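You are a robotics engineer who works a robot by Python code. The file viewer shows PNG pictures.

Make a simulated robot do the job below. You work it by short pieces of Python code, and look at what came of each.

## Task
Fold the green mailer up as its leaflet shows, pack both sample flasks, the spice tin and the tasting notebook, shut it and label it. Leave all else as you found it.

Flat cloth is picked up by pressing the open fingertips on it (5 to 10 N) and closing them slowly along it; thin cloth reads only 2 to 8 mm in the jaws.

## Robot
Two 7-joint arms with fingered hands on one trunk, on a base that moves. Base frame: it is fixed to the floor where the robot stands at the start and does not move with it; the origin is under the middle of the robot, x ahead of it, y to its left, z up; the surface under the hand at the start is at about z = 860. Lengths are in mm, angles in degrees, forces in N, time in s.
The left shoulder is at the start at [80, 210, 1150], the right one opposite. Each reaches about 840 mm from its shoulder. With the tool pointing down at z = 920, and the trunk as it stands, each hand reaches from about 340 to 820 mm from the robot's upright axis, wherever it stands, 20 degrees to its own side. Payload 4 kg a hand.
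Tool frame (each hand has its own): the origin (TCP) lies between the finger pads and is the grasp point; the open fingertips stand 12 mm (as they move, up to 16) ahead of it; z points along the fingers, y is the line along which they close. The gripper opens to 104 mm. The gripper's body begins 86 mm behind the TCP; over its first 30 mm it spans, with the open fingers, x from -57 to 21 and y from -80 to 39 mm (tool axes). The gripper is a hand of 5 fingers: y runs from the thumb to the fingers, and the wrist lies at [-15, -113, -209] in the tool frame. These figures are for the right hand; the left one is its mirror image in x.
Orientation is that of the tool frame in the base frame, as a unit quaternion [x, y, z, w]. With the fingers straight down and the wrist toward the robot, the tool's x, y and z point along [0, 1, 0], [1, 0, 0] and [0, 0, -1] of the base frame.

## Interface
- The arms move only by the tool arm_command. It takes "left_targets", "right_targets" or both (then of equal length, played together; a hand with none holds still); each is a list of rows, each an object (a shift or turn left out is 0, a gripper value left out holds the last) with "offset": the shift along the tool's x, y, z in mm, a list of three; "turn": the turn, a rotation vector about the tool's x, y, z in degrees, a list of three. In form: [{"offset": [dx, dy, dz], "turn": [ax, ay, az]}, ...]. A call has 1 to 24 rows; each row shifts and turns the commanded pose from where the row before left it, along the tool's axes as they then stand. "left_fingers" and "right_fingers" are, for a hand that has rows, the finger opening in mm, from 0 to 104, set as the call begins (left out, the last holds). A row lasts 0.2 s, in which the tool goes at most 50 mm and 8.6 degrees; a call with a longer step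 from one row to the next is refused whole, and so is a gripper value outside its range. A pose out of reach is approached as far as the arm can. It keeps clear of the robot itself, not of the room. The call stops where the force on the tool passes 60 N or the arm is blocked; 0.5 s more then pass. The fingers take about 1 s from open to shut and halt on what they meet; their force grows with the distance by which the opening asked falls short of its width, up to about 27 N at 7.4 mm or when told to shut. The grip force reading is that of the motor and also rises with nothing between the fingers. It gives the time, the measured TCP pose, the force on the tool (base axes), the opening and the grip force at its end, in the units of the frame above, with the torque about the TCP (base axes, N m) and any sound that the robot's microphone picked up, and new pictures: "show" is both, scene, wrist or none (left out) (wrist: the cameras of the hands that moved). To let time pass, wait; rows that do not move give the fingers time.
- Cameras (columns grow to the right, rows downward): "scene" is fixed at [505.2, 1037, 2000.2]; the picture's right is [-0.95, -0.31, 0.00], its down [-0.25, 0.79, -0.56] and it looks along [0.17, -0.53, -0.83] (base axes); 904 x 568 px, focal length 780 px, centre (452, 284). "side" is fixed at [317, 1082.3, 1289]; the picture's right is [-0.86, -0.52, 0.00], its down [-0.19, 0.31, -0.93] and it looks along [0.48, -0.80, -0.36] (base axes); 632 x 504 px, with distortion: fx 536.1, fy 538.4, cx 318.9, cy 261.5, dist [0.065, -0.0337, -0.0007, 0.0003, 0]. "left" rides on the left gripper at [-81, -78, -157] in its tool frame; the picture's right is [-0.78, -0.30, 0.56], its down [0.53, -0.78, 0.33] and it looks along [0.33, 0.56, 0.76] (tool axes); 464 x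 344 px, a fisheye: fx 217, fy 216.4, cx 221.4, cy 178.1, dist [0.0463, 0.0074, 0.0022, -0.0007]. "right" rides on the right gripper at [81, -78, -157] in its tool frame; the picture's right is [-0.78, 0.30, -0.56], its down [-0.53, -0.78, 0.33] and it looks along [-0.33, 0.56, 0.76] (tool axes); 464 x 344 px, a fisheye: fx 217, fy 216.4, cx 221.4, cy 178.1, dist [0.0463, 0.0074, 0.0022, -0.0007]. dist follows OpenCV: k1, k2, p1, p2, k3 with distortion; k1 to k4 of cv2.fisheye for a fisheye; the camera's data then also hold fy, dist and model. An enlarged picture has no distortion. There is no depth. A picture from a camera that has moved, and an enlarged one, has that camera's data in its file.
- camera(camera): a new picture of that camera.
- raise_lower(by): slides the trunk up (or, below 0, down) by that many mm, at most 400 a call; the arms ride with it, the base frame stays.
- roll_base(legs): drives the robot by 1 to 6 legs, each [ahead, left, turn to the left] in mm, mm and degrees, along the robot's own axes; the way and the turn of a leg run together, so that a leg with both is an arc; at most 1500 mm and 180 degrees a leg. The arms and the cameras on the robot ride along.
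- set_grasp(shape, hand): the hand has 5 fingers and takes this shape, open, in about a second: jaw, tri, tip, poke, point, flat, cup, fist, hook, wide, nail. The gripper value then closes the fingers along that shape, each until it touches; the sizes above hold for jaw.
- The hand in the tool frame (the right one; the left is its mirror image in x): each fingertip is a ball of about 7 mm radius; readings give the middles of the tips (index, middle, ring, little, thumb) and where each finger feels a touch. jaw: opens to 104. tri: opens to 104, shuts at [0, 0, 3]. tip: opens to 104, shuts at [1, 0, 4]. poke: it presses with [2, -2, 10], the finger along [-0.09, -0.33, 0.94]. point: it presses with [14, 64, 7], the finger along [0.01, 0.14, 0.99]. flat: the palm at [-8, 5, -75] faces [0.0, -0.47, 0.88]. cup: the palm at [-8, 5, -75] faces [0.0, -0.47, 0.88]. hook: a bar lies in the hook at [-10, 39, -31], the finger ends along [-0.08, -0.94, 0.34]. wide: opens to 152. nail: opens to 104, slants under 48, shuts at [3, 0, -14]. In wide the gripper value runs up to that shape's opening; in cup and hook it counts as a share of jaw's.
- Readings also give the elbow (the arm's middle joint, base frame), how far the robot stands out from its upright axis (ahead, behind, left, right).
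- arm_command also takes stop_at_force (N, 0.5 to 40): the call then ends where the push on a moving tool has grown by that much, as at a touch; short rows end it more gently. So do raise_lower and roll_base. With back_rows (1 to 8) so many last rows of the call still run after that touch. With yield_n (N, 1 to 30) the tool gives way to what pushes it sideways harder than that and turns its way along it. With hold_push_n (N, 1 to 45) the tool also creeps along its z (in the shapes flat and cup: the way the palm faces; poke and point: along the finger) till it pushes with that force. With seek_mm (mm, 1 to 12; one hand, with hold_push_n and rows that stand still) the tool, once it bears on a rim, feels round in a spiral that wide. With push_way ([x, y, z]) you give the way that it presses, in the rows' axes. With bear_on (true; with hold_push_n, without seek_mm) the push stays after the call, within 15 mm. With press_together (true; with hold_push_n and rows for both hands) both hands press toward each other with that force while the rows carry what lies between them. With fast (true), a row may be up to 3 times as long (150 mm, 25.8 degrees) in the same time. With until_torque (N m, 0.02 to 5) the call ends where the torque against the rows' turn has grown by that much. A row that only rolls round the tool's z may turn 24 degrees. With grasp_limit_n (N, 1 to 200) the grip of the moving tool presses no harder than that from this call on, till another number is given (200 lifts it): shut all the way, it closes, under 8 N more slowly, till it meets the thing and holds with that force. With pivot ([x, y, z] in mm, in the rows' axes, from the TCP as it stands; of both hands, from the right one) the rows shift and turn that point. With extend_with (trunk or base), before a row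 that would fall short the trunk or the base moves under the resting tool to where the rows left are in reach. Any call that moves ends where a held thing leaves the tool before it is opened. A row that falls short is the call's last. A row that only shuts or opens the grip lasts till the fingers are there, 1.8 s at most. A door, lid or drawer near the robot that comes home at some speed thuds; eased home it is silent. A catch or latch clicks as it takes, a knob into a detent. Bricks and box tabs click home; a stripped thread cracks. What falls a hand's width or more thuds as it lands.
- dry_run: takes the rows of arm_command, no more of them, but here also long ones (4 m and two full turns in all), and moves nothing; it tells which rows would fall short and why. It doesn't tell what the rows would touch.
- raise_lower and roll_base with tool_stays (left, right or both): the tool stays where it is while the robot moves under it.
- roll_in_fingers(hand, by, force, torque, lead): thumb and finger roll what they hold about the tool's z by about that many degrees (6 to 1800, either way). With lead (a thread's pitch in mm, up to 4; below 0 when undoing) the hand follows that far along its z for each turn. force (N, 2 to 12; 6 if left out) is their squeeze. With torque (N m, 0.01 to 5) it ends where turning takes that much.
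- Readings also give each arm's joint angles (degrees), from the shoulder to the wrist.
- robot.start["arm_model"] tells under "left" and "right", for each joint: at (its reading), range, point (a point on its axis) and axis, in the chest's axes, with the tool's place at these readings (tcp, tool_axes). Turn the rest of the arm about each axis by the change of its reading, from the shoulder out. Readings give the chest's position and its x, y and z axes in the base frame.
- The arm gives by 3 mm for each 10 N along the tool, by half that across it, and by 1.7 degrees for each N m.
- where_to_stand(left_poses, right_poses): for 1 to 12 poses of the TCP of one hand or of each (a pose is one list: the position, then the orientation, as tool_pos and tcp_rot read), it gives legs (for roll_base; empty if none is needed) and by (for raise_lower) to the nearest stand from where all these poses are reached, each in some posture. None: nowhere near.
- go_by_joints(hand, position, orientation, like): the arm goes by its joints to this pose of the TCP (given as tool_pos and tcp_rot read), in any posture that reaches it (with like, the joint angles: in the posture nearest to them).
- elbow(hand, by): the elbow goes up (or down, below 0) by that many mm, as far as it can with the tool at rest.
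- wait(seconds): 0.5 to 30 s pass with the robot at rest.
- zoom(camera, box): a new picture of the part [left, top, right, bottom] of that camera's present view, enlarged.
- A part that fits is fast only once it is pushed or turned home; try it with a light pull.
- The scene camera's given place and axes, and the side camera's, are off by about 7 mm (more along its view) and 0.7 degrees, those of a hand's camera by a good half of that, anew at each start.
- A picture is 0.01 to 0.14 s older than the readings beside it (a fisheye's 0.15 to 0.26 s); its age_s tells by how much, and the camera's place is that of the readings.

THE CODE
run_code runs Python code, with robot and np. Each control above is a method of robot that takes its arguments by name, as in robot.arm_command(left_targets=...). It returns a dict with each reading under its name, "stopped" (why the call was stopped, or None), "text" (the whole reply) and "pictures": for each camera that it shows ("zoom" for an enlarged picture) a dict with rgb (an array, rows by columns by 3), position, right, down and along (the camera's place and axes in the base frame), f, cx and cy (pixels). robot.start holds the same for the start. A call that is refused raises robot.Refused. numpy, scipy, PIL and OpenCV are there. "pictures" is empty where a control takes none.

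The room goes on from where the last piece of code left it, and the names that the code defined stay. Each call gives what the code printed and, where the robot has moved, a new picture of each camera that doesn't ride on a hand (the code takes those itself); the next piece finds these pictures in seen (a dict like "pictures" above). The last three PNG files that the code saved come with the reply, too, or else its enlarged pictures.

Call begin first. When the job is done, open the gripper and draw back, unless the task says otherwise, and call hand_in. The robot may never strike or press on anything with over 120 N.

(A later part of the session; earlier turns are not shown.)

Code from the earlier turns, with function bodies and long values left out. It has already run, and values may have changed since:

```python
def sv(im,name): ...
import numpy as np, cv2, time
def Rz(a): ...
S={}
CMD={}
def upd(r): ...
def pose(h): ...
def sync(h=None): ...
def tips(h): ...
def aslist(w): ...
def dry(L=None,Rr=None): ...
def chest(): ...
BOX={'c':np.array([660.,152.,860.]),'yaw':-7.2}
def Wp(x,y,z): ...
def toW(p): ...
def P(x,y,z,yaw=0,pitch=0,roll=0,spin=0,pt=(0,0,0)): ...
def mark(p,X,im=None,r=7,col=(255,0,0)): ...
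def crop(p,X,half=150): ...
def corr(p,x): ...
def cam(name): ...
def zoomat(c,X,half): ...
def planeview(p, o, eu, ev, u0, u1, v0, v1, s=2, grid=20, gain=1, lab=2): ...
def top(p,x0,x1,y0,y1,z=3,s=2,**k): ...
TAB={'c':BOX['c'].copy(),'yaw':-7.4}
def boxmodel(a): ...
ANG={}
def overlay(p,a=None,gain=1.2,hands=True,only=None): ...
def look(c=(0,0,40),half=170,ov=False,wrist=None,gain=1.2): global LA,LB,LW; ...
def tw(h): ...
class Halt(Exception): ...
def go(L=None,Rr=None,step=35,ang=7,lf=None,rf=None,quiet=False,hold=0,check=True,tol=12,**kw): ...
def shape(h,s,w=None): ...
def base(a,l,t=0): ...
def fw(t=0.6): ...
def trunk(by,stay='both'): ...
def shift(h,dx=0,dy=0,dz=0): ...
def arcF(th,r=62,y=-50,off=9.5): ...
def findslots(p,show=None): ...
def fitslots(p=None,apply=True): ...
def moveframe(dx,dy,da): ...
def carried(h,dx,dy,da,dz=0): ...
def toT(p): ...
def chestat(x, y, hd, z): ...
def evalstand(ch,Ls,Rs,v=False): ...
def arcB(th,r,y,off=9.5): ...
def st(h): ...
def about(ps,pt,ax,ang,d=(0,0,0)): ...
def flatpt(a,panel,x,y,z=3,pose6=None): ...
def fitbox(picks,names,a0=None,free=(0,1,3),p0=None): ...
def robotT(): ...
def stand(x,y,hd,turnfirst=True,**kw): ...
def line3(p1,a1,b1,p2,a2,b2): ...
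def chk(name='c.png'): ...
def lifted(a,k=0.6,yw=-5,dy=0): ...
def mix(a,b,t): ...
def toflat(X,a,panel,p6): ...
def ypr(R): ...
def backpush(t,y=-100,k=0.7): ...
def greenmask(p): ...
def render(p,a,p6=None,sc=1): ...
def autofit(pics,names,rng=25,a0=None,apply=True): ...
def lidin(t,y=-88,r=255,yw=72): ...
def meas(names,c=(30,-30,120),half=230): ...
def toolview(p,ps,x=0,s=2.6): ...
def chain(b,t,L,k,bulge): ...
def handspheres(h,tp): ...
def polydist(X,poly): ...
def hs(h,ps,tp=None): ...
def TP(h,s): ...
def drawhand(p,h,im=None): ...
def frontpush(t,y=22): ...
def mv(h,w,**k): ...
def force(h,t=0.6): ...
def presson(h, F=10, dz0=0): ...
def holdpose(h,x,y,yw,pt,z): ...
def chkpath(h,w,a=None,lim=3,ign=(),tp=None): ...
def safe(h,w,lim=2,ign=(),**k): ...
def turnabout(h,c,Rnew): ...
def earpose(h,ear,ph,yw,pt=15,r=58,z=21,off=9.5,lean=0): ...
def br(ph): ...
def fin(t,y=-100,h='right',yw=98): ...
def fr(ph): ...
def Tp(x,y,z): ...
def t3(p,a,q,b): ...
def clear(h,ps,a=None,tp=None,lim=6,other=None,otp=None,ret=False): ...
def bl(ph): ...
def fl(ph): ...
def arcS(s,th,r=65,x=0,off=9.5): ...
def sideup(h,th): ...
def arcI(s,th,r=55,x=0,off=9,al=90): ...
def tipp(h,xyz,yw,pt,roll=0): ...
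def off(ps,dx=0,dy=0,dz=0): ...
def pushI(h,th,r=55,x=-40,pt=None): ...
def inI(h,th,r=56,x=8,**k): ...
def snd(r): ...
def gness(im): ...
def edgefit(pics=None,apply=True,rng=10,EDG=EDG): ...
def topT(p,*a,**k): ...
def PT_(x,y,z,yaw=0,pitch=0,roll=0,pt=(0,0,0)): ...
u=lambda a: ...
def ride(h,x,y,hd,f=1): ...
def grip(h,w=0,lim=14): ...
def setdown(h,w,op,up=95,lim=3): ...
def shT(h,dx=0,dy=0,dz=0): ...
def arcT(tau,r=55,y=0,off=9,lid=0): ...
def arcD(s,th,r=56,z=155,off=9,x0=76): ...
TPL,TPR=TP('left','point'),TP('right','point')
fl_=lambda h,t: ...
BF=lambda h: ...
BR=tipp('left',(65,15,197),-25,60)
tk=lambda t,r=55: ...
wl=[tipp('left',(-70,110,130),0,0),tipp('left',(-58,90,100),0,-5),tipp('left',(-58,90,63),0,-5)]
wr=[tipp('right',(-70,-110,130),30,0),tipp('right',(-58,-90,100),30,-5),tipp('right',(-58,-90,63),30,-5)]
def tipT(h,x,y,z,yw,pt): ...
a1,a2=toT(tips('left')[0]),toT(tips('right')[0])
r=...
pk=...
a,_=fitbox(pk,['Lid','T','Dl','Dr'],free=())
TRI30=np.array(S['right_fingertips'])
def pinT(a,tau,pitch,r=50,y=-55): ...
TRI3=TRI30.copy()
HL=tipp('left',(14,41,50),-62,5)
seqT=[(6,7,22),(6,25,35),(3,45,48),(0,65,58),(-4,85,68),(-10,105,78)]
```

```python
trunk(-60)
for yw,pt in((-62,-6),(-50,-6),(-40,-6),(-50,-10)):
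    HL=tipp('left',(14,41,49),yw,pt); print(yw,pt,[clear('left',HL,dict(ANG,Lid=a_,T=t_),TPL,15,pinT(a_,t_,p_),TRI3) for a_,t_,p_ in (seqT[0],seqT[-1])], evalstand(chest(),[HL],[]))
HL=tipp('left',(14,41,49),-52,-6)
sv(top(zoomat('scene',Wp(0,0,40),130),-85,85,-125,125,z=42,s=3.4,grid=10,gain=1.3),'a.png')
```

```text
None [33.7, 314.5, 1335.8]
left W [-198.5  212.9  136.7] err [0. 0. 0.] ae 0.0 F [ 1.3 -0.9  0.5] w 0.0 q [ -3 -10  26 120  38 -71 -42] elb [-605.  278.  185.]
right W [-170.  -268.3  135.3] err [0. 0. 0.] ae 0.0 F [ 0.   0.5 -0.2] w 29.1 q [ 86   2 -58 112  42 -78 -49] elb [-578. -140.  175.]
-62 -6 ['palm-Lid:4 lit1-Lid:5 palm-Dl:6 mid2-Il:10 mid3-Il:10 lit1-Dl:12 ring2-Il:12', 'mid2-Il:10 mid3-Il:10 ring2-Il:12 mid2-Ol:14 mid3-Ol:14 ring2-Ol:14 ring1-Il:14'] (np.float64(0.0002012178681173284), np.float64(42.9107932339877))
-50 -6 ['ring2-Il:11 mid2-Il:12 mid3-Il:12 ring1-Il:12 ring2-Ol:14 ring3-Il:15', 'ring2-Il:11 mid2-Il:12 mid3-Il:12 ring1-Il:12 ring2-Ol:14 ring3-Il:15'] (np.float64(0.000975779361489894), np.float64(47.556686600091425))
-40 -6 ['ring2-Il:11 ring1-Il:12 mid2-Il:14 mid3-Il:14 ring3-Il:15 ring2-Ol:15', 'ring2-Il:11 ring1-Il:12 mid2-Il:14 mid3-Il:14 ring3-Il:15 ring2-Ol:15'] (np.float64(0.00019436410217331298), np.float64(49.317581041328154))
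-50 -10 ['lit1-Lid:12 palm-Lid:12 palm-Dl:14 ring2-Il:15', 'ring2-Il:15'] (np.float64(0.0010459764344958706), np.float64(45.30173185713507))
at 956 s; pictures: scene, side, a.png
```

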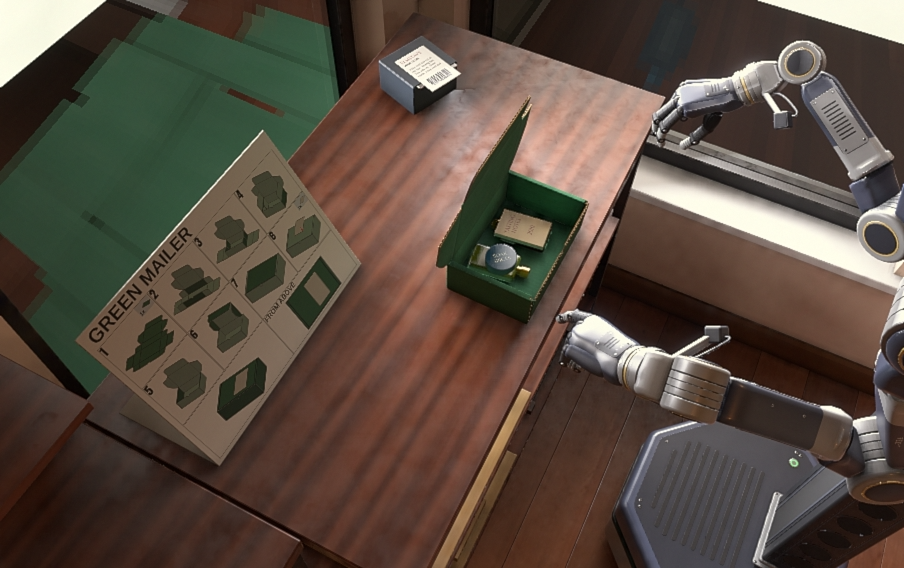

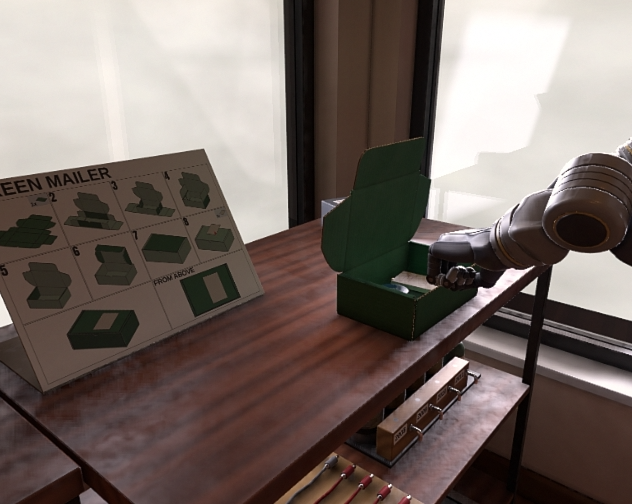

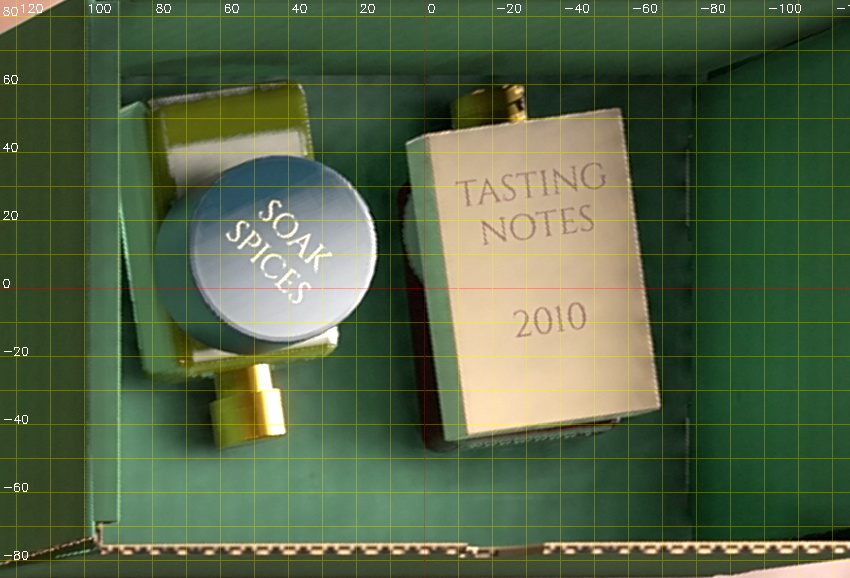

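```python
HL=tipp('left',(12,41,49),-45,-6)
wl=[tipp('left',(-70,110,140),-35,0),off(HL,dx=-8,dz=60),off(HL,dz=11)]
G=pinT(6,5,20); back=lambda w,d:(w[0]-w[1][:,2]*d,w[1])
wr=[P(-90,-170,280,10,15),off(back(G,60),dx=-10),back(G,40)]
print(chkpath('left',wl,lim=6),chkpath('right',wr,lim=6))
go(wl,wr)
presson('left',8,10)
r=mv('right',G,step=7,stop_at_force=2); fw(0.5)
look((40,-40,250),110)
```

```text
[] []
left W [-20.9  91.   65.6] err [ 0.9 -2.7 -1.6] ae 0.2 F [ 0.6  0.  -1.5] w 0.0 q [-10  37  12  63  15 -77 -46] elb [-378.  236.  220.]
right W [ 36.5 -51.5 315.2] err [ 0.1  3.5 -0.9] ae 0.2 F [-0.3 -1.3  0.1] w 29.1 q [  9  61 -51  84   8 -80  44] elb [-313. -210.  314.]
left press 7.3 tip [13.9 36.  44.2] [[-13.3, 67.6, 5.0], None, None, None, None]
right W [ 50.6 -53.8 279.3] err [0.5 1.2 0.8] ae 0.2 F [-0.4  0.  -0.3] w 29.1 q [ 10  58 -53  80   6 -74  46] elb [-324. -212.  303.]
left F [-1.  -0.1  7. ] T [-0.37, -0.29, -0.02] [('left_touch', [[-13.6, 67.7, 4.2], None, None, None, None])]
right F [-1.3  0.6 -0.2] T [0.01, 0.03, 0.01] []
at 966 s; pictures: scene, side, a.png, b.png
```

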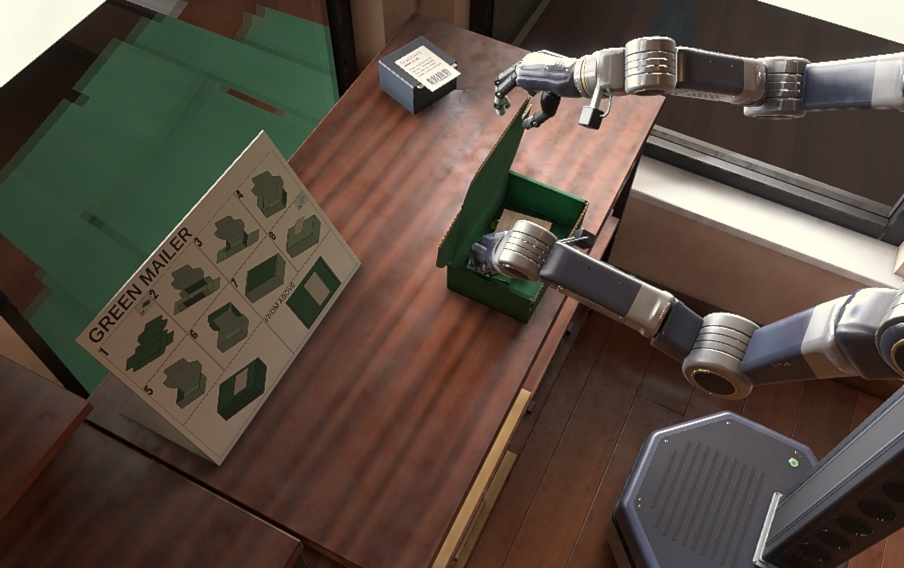

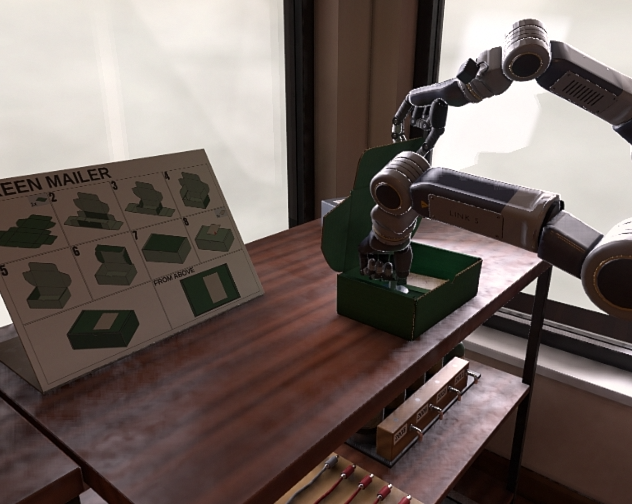

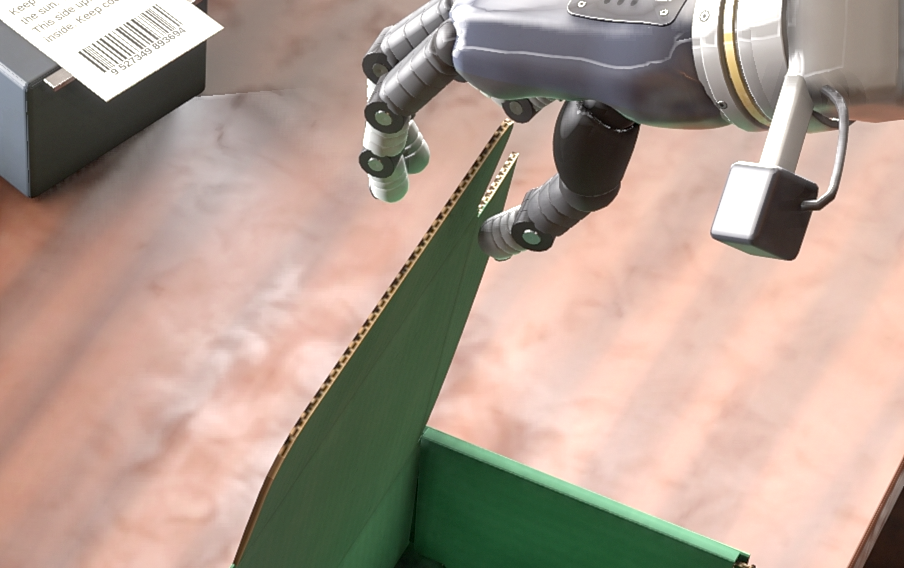

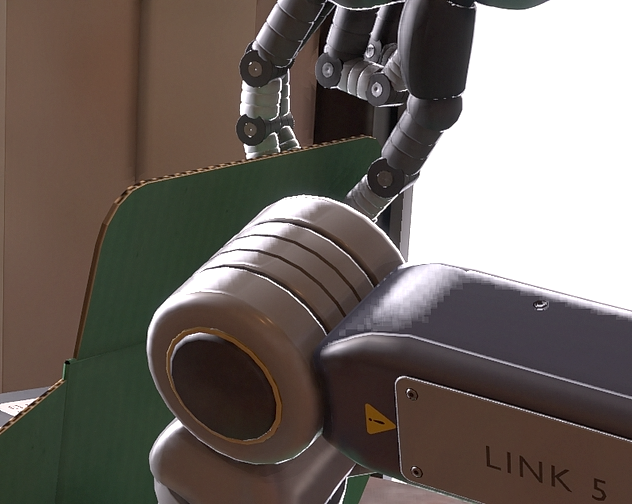

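```python
grip('right',lim=22)
for s_ in [(6,15,28),(6,25,35),(4,36,42),(3,47,49)]:
    r=mv('right',pinT(*s_),step=6,ang=4,stop_at_force=14,quiet=True); snd(r); r=upd(robot.wait(seconds=0.5)); print(s_,np.array(S['right_wrist_force'])@Rz(BOX['yaw']),S['right_width'],r.get('right_touch'))
    if r['stopped']: break
ANG.update(Lid=3,T=45)
look((30,0,190),190,ov=True)
```

```text
width 0.1 grip 21.7 touch [[6.9, 1.7, 2.7], [-8.1, 2.1, 4.0], None, None, [-0.1, -1.5, 4.1]] F [-0.6, -0.2, -0.6]
(6, 15, 28) [-0.  -0.4 -0.1] 0.1 [[6.6, 2.2, 1.6], [-8.3, 2.5, 3.9], None, None, [0.2, -0.5, 3.9]]
(6, 25, 35) [-2.1 -0.6  3.4] 0.1 [[7.2, 2.7, 1.9], [-9.8, 1.8, 2.9], None, None, [-1.1, -1.6, 4.9]]
(4, 36, 42) [-0.  -0.3  5.9] 0.1 [[7.1, 3.7, 1.7], [-10.4, 2.7, 3.6], None, None, [-0.9, -1.3, 4.0]]
(3, 47, 49) [-3.6 -1.4 10.6] 0.1 [[6.4, 4.8, 2.3], [-8.8, 3.7, 2.5], None, None, [-1.4, 0.2, 4.0]]
at 975 s; pictures: scene, side, a.png, b.png
```

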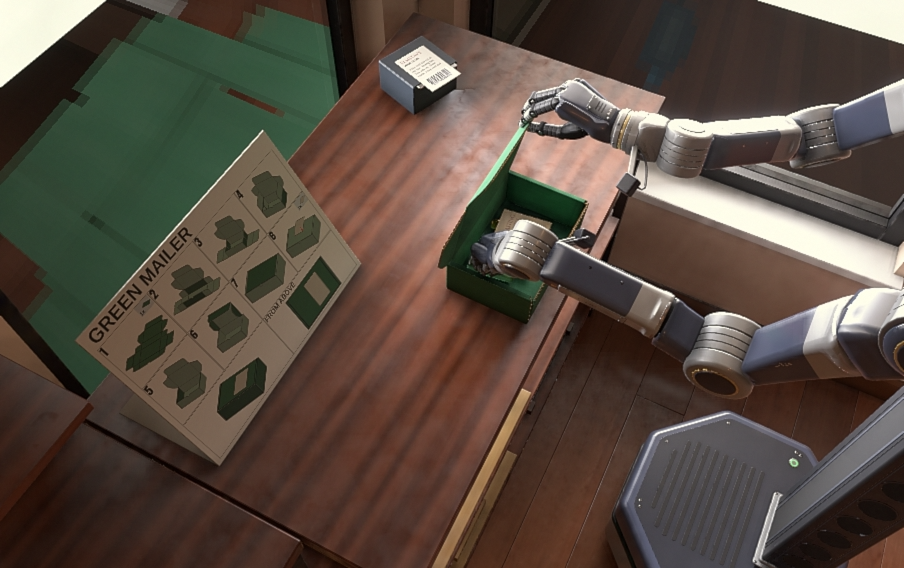

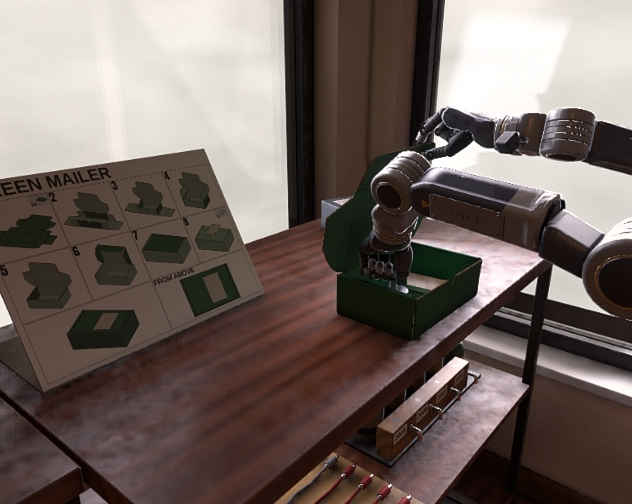

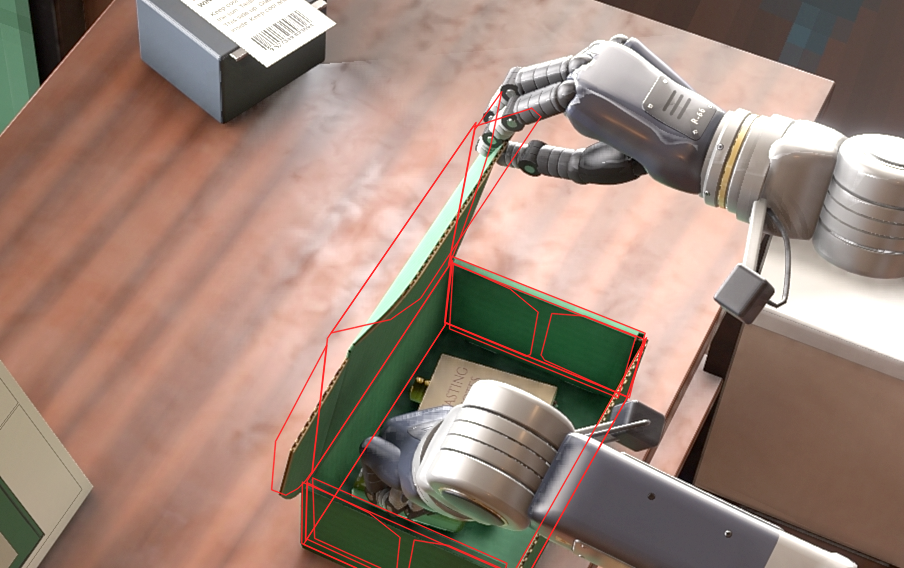

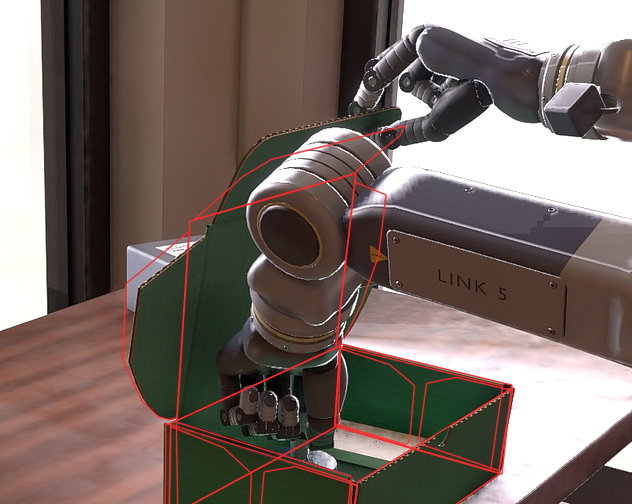

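```python
for s_ in [(0,58,54),(-2,69,59)]:
    r=mv('right',pinT(*s_),step=5,ang=4,stop_at_force=10,quiet=True); snd(r); r=upd(robot.wait(seconds=0.5)); print(s_,np.array(S['right_wrist_force'])@Rz(BOX['yaw']),S['right_width'],r.get('right_touch')); st('right')
    if r['stopped']: break
ANG.update(Lid=0,T=62)
look((30,0,190),190,ov=True)
```

```text
(0, 58, 54) [-3.1 -0.9 15.2] 0.1 [[7.2, 3.7, 1.7], [-9.0, 3.8, 3.0], None, None, [0.1, 0.3, 3.8]]
right W [ 26.7 -53.8 264.9] err [-4.6  1.2  9.3] ae 1.1 F [-3.1 -0.9 15.2] w 0.1 q [ 20  33 -66  88 -52 -49  76] elb [-427. -221.  216.]
(-2, 69, 59) [-1.5 -1.3  8.3] 0.1 [[7.8, 2.1, 3.0], [-9.1, 2.0, 4.8], None, None, [-0.3, -0.9, 3.7]]
right W [ 30.6 -53.9 253.9] err [-2.1  1.1  5.7] ae 0.5 F [-1.5 -1.3  8.3] w 0.1 q [ 21  31 -68  85 -64 -46  87] elb [-433. -216.  212.]
at 978 s; pictures: scene, side, a.png, b.png
```

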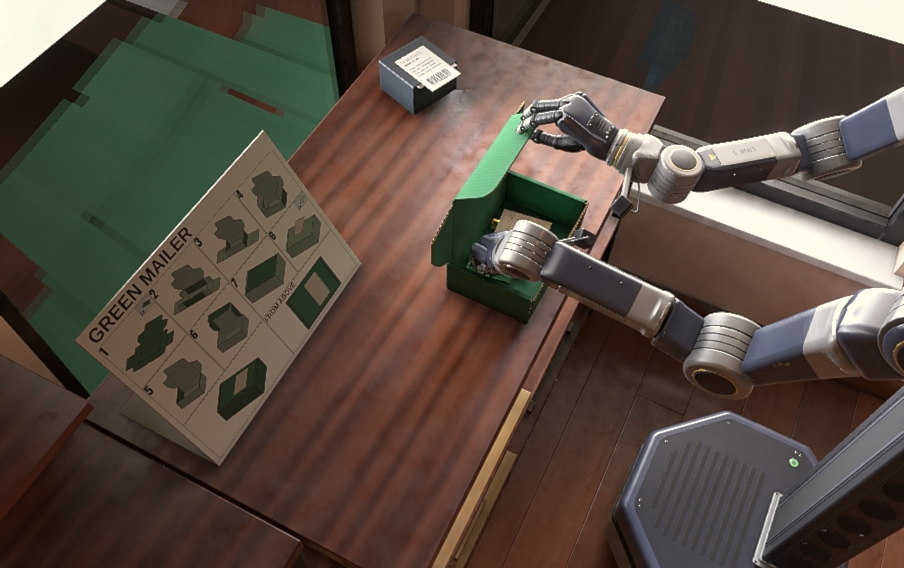

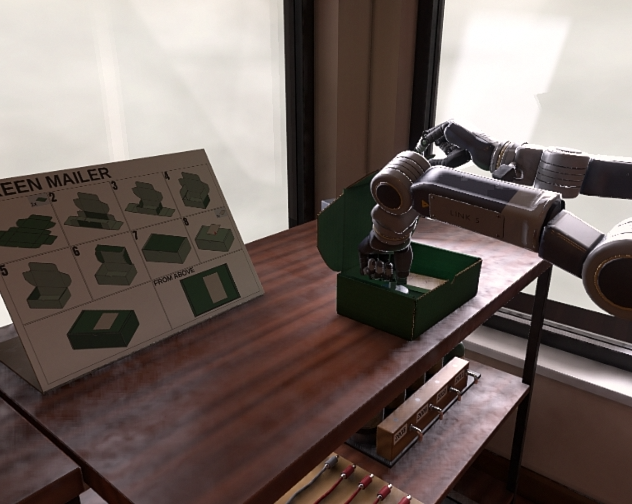

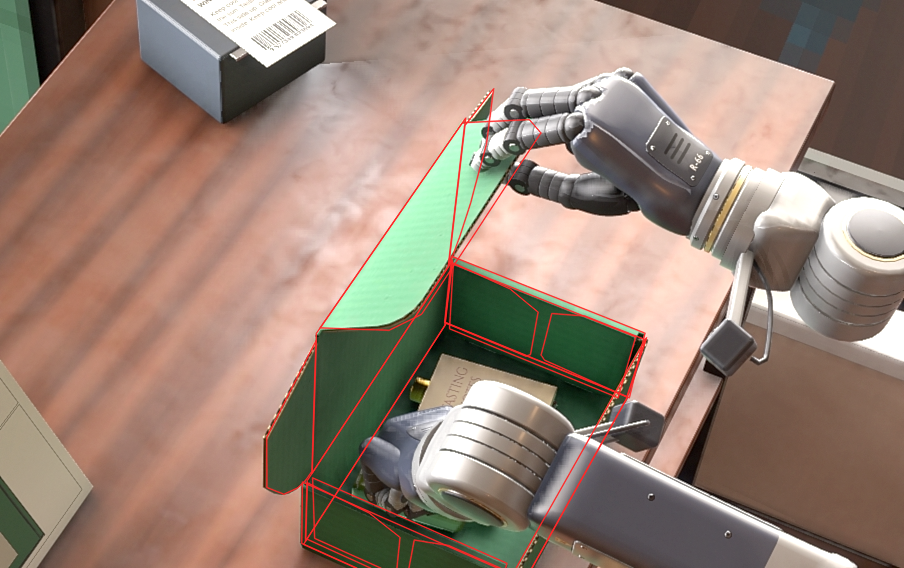

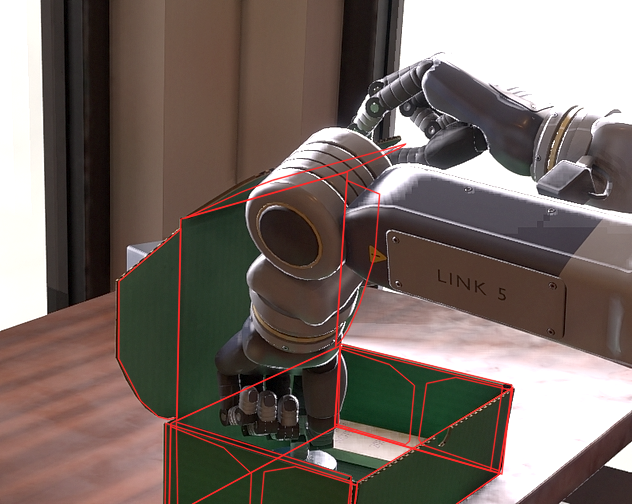

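```python
more=[(-4,85,68),(-8,100,76),(-12,114,83),(-16,126,88),(-20,138,92)]
for a_,t_,p_ in more:
    an=dict(ANG,Lid=a_-0.5,T=t_); print(a_,t_,'R',clear('right',pinT(a_,t_,p_),an,TRI3,25,pose('left'),TPL))
print(dry(None,[pinT(*s) for s in more]))
for s_ in more[:3]:
    r=mv('right',pinT(*s_),step=5,ang=4,stop_at_force=10,quiet=True); snd(r); r=upd(robot.wait(seconds=0.5)); print(s_,np.array(S['right_wrist_force'])@Rz(BOX['yaw']),S['right_width'],r.get('right_touch')); st('right')
    if r['stopped']: break
ANG.update(Lid=-11,T=110)
look((30,0,170),190,ov=True)
```

```text
-4 85 R th3-T:-1 idx3-T:-0 mid3-T:-0 th2-T:2 idx2-T:11 mid2-T:15 ring2-T:16
-8 100 R th3-T:-1 idx3-T:-1 mid3-T:-0 th2-T:1 idx2-T:12 mid2-T:15 ring2-T:16
-12 114 R th3-T:-1 idx3-T:-1 mid3-T:-1 th2-T:0 idx2-T:12 mid2-T:15 ring2-T:16
-16 126 R idx3-T:-1 th3-T:-1 mid3-T:-1 th2-T:-0 idx2-T:12 mid2-T:15 ring2-T:17
-20 138 R wrist-F:-8 th3-T:-2 j6-F:-2 idx3-T:-2 th2-T:-1 mid3-T:-1 j6-Fr:4
every row is in reach
right fingertips at the last pose, as now bent (base frame): [[710.0, 156.0, 1060.0], [708.0, 139.0, 1060.0], [636.0, 135.0, 1048.0], [629.0, 124.0, 1046.0], [709.0, 148.0, 1048.0]]
(-4, 85, 68) [-1.6 -1.1  6. ] 0.1 [[8.9, 1.1, 4.0], [-8.8, 1.0, 4.1], None, None, [0.9, -2.6, 3.5]]
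right W [ 31.5 -54.9 240.7] err [-2.8  0.1  4.9] ae 0.4 F [-1.6 -1.1  6. ] w 0.1 q [ 21  30 -72  76 -85 -49 108] elb [-439. -218.  210.]
(-8, 100, 76) [-1.  -0.2  4.8] 0.1 [[8.5, 1.0, 4.3], [-9.4, 0.8, 5.1], None, None, [0.2, -1.8, 2.4]]
right W [ 41.8 -52.9 230.9] err [-2.3  2.1  6.3] ae 0.5 F [-1.  -0.2  4.8] w 0.1 q [ 17  33 -74  65 -96 -58 124] elb [-418. -214.  220.]
(-12, 114, 83) [-0.3 -2.   7.6] 0.1 [[10.3, 1.3, 3.8], [-7.0, 1.9, 7.2], None, None, [0.1, -1.4, 1.7]]
right W [ 54.2 -54.3 217.9] err [-1.1  0.7  4.1] ae 0.7 F [-0.3 -2.   7.6] w 0.1 q [  10   37  -75   50 -101  -68  137] elb [-395. -200.  231.]
at 983 s; pictures: scene, side, a.png, b.png
```

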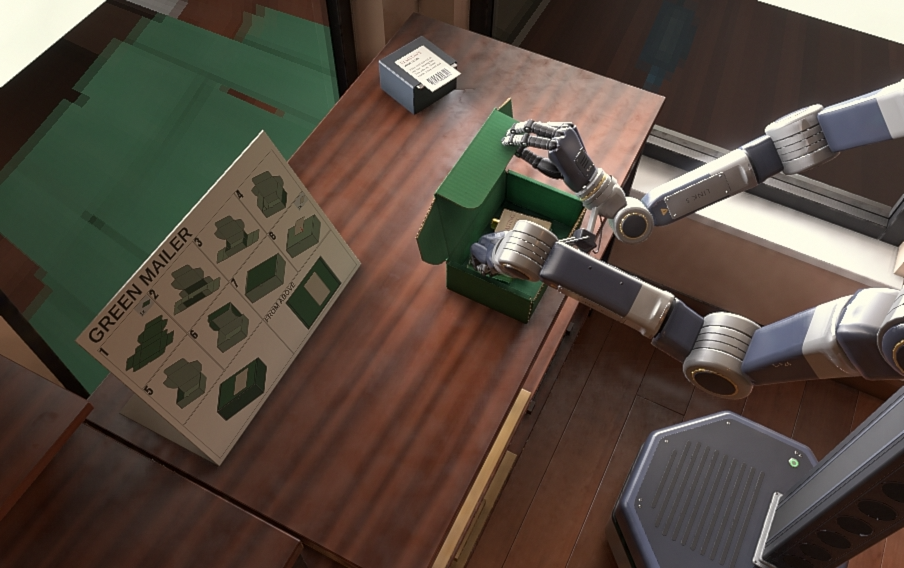

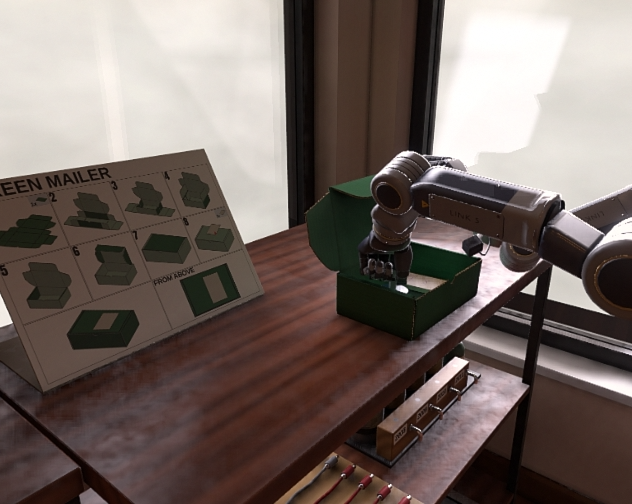

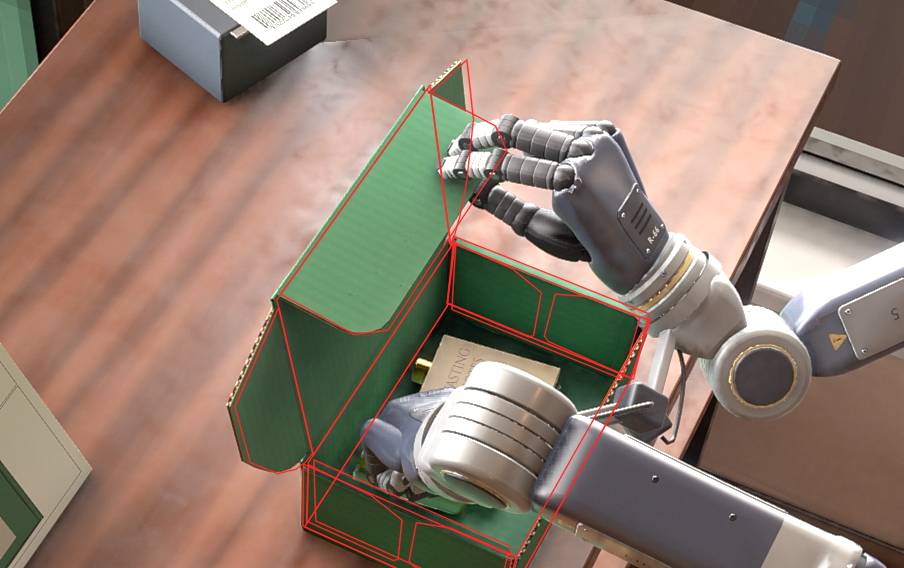

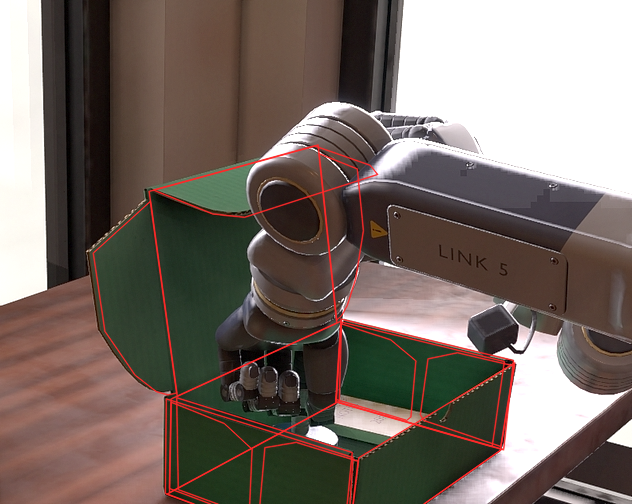

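```python
for s_ in [(-6,98,76),(-3,85,72),(-2,78,70)]:
    r=mv('right',pinT(*s_),step=5,ang=4,stop_at_force=12,quiet=True); snd(r); r=upd(robot.wait(seconds=0.5)); f=np.array(S['right_wrist_force'])@Rz(BOX['yaw']); print(s_,f,S['right_torque'])
    if f[2]<0.6: break
go(None,CMD['right'],rf=32,hold=4,quiet=True,check=False); fw(0.5)
w=CMD['right']
mv('right',[back(w,45),P(-90,-130,230,10,50),P(-150,-220,190,20,25)],step=25)
shape('right','point',96)
ANG.update(Lid=-3,T=80)
look((30,0,170),190,ov=True)
```

```text
(-6, 98, 76) [ 0.  -0.8  4.5] [-0.07, -0.08, -0.05]
(-3, 85, 72) [ 0.4 -2.4  2.4] [-0.04, -0.02, 0.01]
(-2, 78, 70) [ 0.6 -1.7  1. ] [-0.05, 0.0, -0.03]
left F [-1.2 -0.4  6.4] T [-0.41, -0.25, 0.03] [('left_touch', [[-13.3, 68.3, 4.1], None, None, None, None])]
right F [-0.5  0.6  0.1] T [0.0, 0.0, 0.01] []
right W [-150.2 -221.   188.2] err [-0.2 -1.  -1.8] ae 0.2 F [-0.7  0.1 -0.5] w 30.1 q [  84   75 -120  120    2  -25   68] elb [-566. -437.  407.]
right point [[13.8, 62.2, 0.6], [-10.3, -7.2, -56.8], [-25.2, -9.0, -63.2], [-36.9, -8.8, -67.6], [19.1, 30.2, -27.2]] 0.0
at 1003 s; pictures: scene, side, a.png, b.png
```

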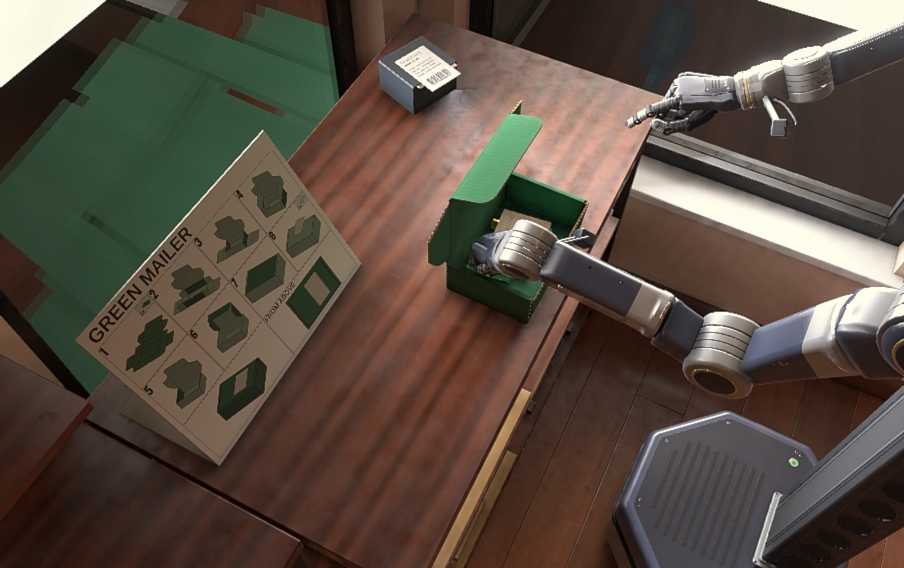

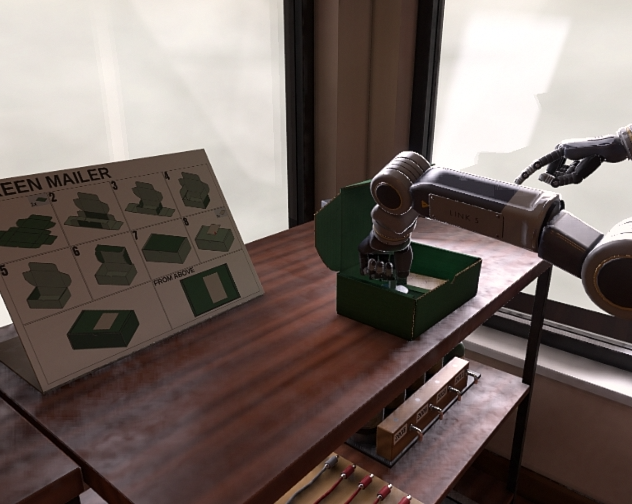

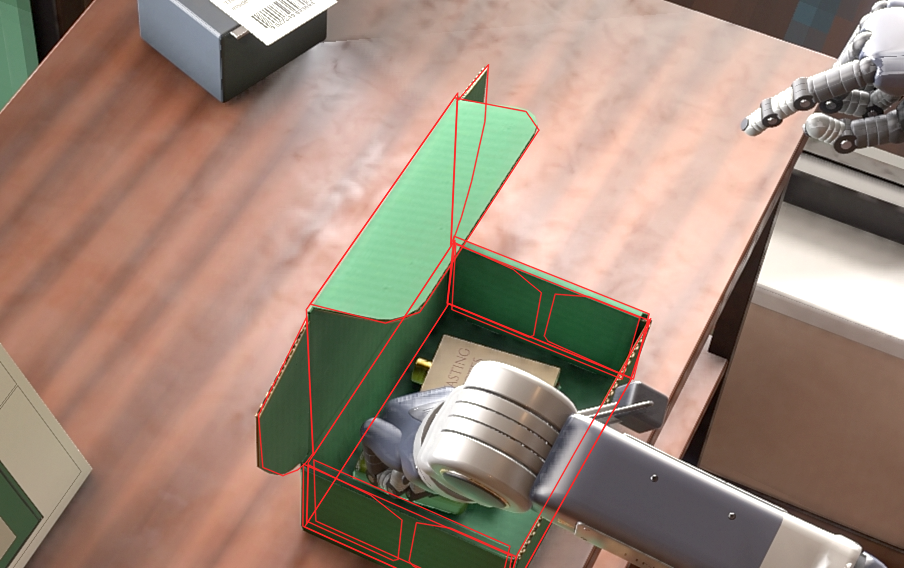

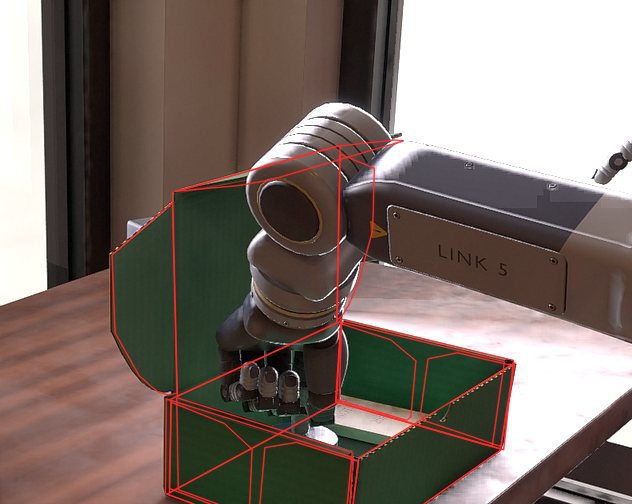

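```python
ANG.update(Lid=-3,T=79)
def fl_(h,t,r=47,z=128,x0=77,extra=0):
    s=1 if h=='left' else -1
    return tipp(h,arcD(s,t,r,z,9+extra,x0),-s*float(np.interp(t,[0,40,90,128],[64,55,48,52])),float(np.interp(t,[0,90],[32,25])))
HR=tipp('right',(2,-38,43),42,-8)
for h,H in(('right',pose('left')),('left',HR)):
  for t in(-3,20,45,70,90,110,125):
    a=dict(ANG); a['D'+h[0]]=t; print(h,t,clear(h,fl_(h,t),a,TP(h,'point'),10,H,TP('left' if h=='right' else 'right','point')))
print(clear('right',HR,dict(ANG,Dr=90),TPR,15),'|',clear('right',HR,dict(ANG,Dr=90,Lid=10),TPR,15))
for x,y,hd,z in[(-626,72,-3,1335),(-580,72,-3,1335),(-560,75,-3,1335),(-560,75,-3,1270),(-540,75,-3,1300)]:
    print(x,y,hd,z,evalstand(chestat(x,y,hd,z),[fl_('left',t,extra=8) for t in(0,60,125)]+[HL],[HR]+[fl_('right',t,extra=8) for t in(-5,60,125)]))
```

```text
right -3 idx2-Dr:-9 idx1-Dr:-7 idx3-Dr:-4
right 20 idx1-Dr:-5 idx2-Dr:-5 idx3-Dr:-2
right 45 idx3-Dr:-0 idx2-Dr:0 idx1-Dr:2
right 70 idx3-Dr:0 idx2-Dr:2 idx1-Dr:9
right 90 idx3-Dr:0 idx2-Dr:3
right 110 idx3-Dr:1 idx2-Dr:4
right 125 idx3-Dr:1 idx2-Dr:5
left -3 idx2-Dl:-9 idx1-Dl:-7 idx3-Dl:-4
left 20 idx1-Dl:-5 idx2-Dl:-5 idx3-Dl:-2
left 45 idx3-Dl:-0 idx2-Dl:0 idx1-Dl:2
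left 70 idx3-Dl:0 idx2-Dl:2 idx1-Dl:9
left 90 idx3-Dl:0 idx2-Dl:3
left 110 idx3-Dl:1 idx2-Dl:4
left 125 idx3-Dl:1 idx2-Dl:5
palm-Dr:-12 lit1-Dr:-0 ring2-Ir:10 ring3-Ir:11 ring1-Ir:13 mid2-Ir:13 mid3-Ir:13 | palm-Dr:-17 lit1-Dr:-2 lit2-Dr:3 lit3-Dr:8 wrist-Dr:9 ring2-Ir:10 ring3-Ir:11
-626 72 -3 1335 (np.float64(21.06943469902828), np.float64(4.440892098500626e-16))
-580 72 -3 1335 (np.float64(0.002329252664899224), np.float64(7.050701437175247))
-560 75 -3 1335 (np.float64(0.0013748049126960542), np.float64(22.92700917358436))
-560 75 -3 1270 (np.float64(0.0024988154903206545), np.float64(24.759755816515565))
-540 75 -3 1300 (np.float64(0.001892408143348584), np.float64(28.616364176478314))
at 1003 s; pictures: none, as the robot has not moved
```

```python
mv('left',shift('left',dz=25),step=6,quiet=True,check=False,tol=20)
upd(robot.elbow(hand='right',by=-160)); sync(); st('right')
stand(-555,75,robotT()[2],tool_stays='both')
mv('left',off(HL,dz=9),quiet=True); presson('left',9,10)
F0=fl_('right',-5,x0=80,extra=12)
wr=[tipp('right',(0,-235,160),45,28),tipp('right',(100,-225,135),64,32),F0]
print(chkpath('right',wr,lim=5)); print(dry(None,wr))
```

```text
right W [-150.7 -219.9  187.7] err [0. 0. 0.] ae 0.0 F [0.9 0.2 0.8] w 0.0 q [ 102   39 -107  120   39  -41    0] elb [-631. -325.  243.]
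None [-556.2   76.3   -3.2]
left W [-19.9  93.   69.7] err [0. 0. 0.] ae 0.0 F [0.2 0.3 0.9] w 0.0 q [-14  25  13  81  16 -83 -43] elb [-364.  243.  192.]
right W [-151.2 -219.7  187.9] err [0. 0. 0.] ae 0.0 F [0.6 0.1 0.2] w 0.0 q [ 107   67 -128  130   12  -22   40] elb [-603. -397.  370.]
left press 9.1 tip [14.9 37.1 44.3] [[-12.3, 68.6, 4.7], None, None, None, None]
[(-0.5, 'idx1', 'Dr', '30/31'), (0.9, 'idx2', 'Dr', '30/31')]
every row is in reach
right fingertips at the last pose, as now bent (base frame): [[712.0, 46.0, 988.0], [679.0, -40.0, 1000.0], [688.0, -52.0, 1004.0], [696.0, -61.0, 1008.0], [685.0, 16.0, 995.0]]
at 1015 s; pictures: scene, side
```

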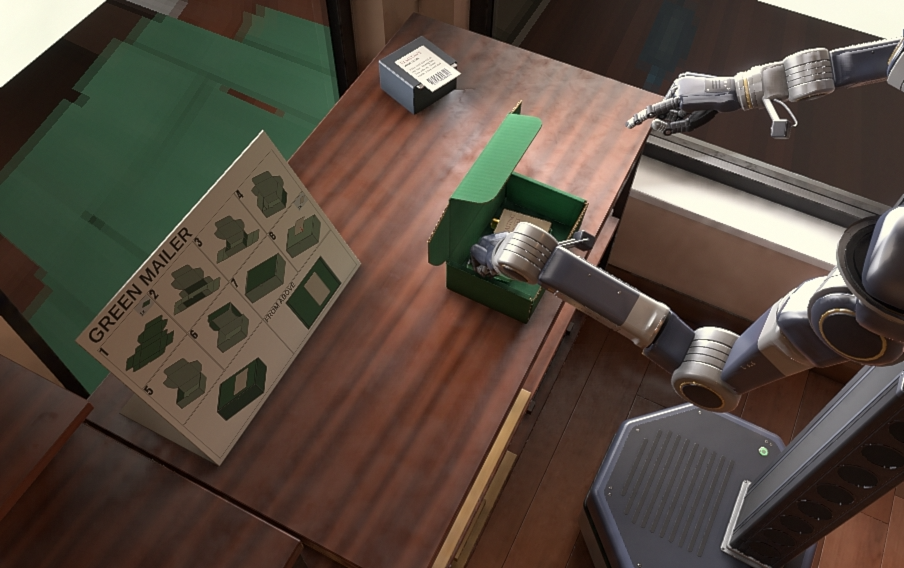

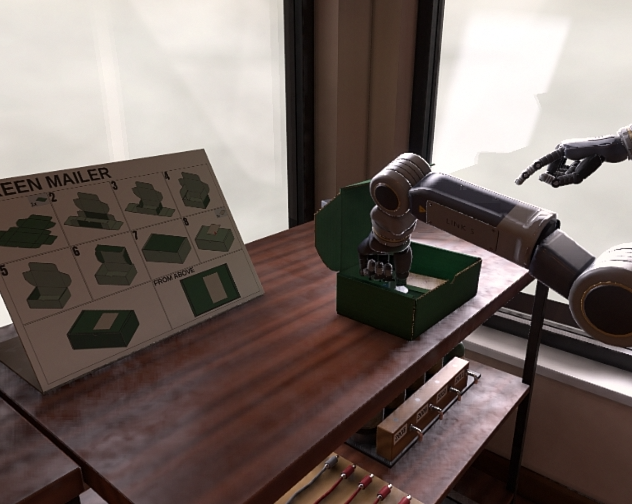

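```python
def fl_(h,t,r=46,z=None,x0=77,extra=0):
    s=1 if h=='left' else -1
    z=float(np.interp(t,[0,60,100],[120,124,135])) if z is None else z
    return tipp(h,arcD(s,t,r,z,9+extra,x0),-s*float(np.interp(t,[0,40,90,128],[64,55,48,52])),float(np.interp(t,[0,90],[38,25])))
F0=fl_('right',-5,x0=80,extra=14)
wr=[tipp('right',(0,-235,155),45,30),tipp('right',(105,-225,125),64,38),F0]
print(chkpath('right',wr,lim=5))
mv('right',wr[:2]); r=mv('right',F0,step=8,stop_at_force=3,quiet=True)
for seq in ([(5,8),(20,3)],[(35,0),(48,0),(60,0)]):
    r=mv('right',[fl_('right',t,x0=74,extra=e) for t,e in seq],step=7,stop_at_force=6,quiet=True); fw(0.5); print(tw('right')[0])
    if r['stopped']: break
ANG.update(Dr=58,Lid=3)
look((40,-70,140),150,ov=True,wrist='right')
```

```text
[(1.3, 'idx1', 'Dr', '30/31'), (1.9, 'idx2', 'Dr', '30/31')]
Traceback (most recent call last):
  File "code164", line 8, in <module>
    mv('right',wr[:2]); r=mv('right',F0,step=8,stop_at_force=3,quiet=True)
    ~~^^^^^^^^^^^^^^^^
  File "code67", line 3, in mv
    def mv(h,w,**k): return go(w,None,**k) if h=='left' else go(None,w,**k)
                                                             ~~^^^^^^^^^^^^
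  File "code14", line 8, in go
    if 'every row is in reach' not in t: raise Halt(t)
                                         ^^^^^^^^^^^^^
Halt: right hand would fall short: row 9 (row 9: joint 4 at its end (1 is at the shoulder); short by 12.0 mm and 2.0 degrees; the last pose is in reach with the trunk moved by -50.0 mm; with extend_with the robot looks for a place from which the rows are in reach)
right fingertips at the last pose, as now bent (base frame): [[699.0, -25.0, 985.0], [665.0, -111.0, 988.0], [674.0, -124.0, 991.0], [683.0, -133.0, 995.0], [672.0, -56.0, 988.0]]
at 1015 s; pictures: scene, side
```

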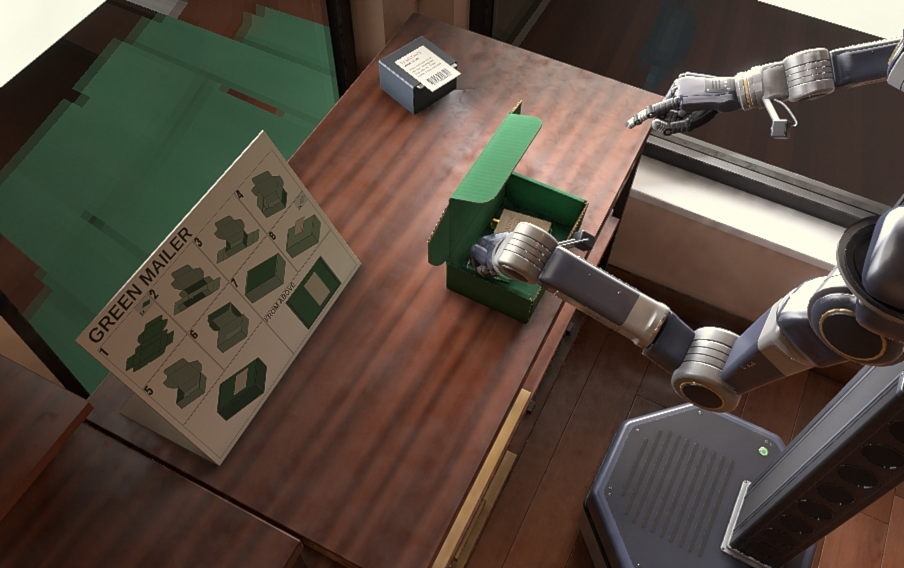

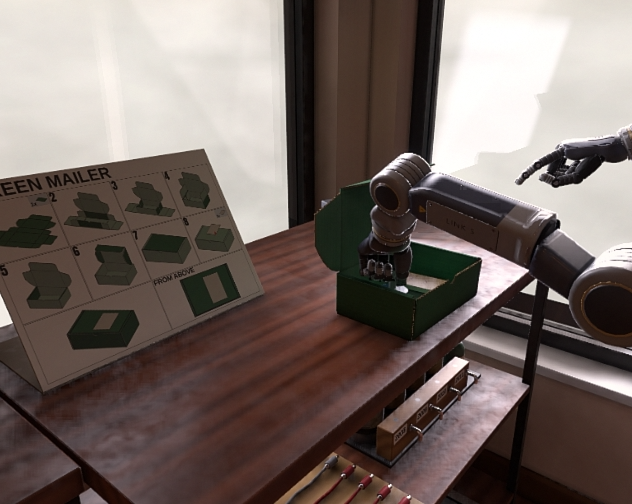

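```python
mv('left',shift('left',dz=22),step=6,quiet=True,check=False,tol=20)
trunk(-70)
mv('left',off(HL,dz=8),quiet=True); presson('left',9,10)
wr=[tipp('right',(0,-235,155),45,30),tipp('right',(103,-212,123),58,38),F0]
print(chkpath('right',wr,lim=5))
mv('right',wr[:2]); r=mv('right',F0,step=8,stop_at_force=3,quiet=True)
for seq in ([(5,8),(20,3)],[(35,0),(48,0),(60,0)]):
    r=mv('right',[fl_('right',t,x0=74,extra=e) for t,e in seq],step=7,stop_at_force=6,quiet=True); fw(0.5); print(tw('right')[0])
    if r['stopped']: break
ANG.update(Dr=58,Lid=3)
look((40,-70,140),150,ov=True,wrist='right')
```

```text
None [104.3, 305.4, 1266.0]
left W [-21.8  94.2  68.4] err [0. 0. 0.] ae 0.0 F [-0.3  0.8  0.5] w 0.0 q [-14  30  13  88  14 -94 -39] elb [-342.  239.  136.]
right W [-150.5 -219.3  188.2] err [0. 0. 0.] ae 0.0 F [-0.3  0.5  0. ] w 0.0 q [ 102   81 -114  138   24  -27   48] elb [-586. -421.  368.]
left press 8.6 tip [13.7 39.8 44.9] [[-14.2, 66.8, 5.1], None, None, None, None]
[(1.3, 'idx1', 'Dr', '28/29'), (1.9, 'idx2', 'Dr', '28/29')]
right W [  84.7 -261.6   83.5] err [-3.8 -1.  -2.3] ae 0.3 F [-0.  -0.4 -0.1] w 0.0 q [  45   77 -127   39   22   62   60] elb [-306. -368.  350.]
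left F [-0.4 -0.3  8.2] T [-0.47, -0.31, -0.02] [('left_touch', [[-14.1, 67.8, 5.2], None, None, None, None])]
right F [ 1.6 -1.2 -0.6] T [-0.03, 0.07, -0.04] [('right_touch', [[19.9, 60.8, -18.0], None, None, None, None])]
[  68.4 -157.5  121. ]
left F [-0.9  0.7  8.4] T [-0.53, -0.32, -0.05] [('left_touch', [[-14.9, 67.6, 5.7], None, None, None, None])]
right F [ 2.1 -2.3 -0.1] T [0.0, 0.04, -0.18] [('right_touch', [[18.3, 67.3, 3.7], None, None, None, None])]
[  39.9 -139.8  125.1]
at 1034 s; pictures: scene, side, a.png, b.png, c.png
```

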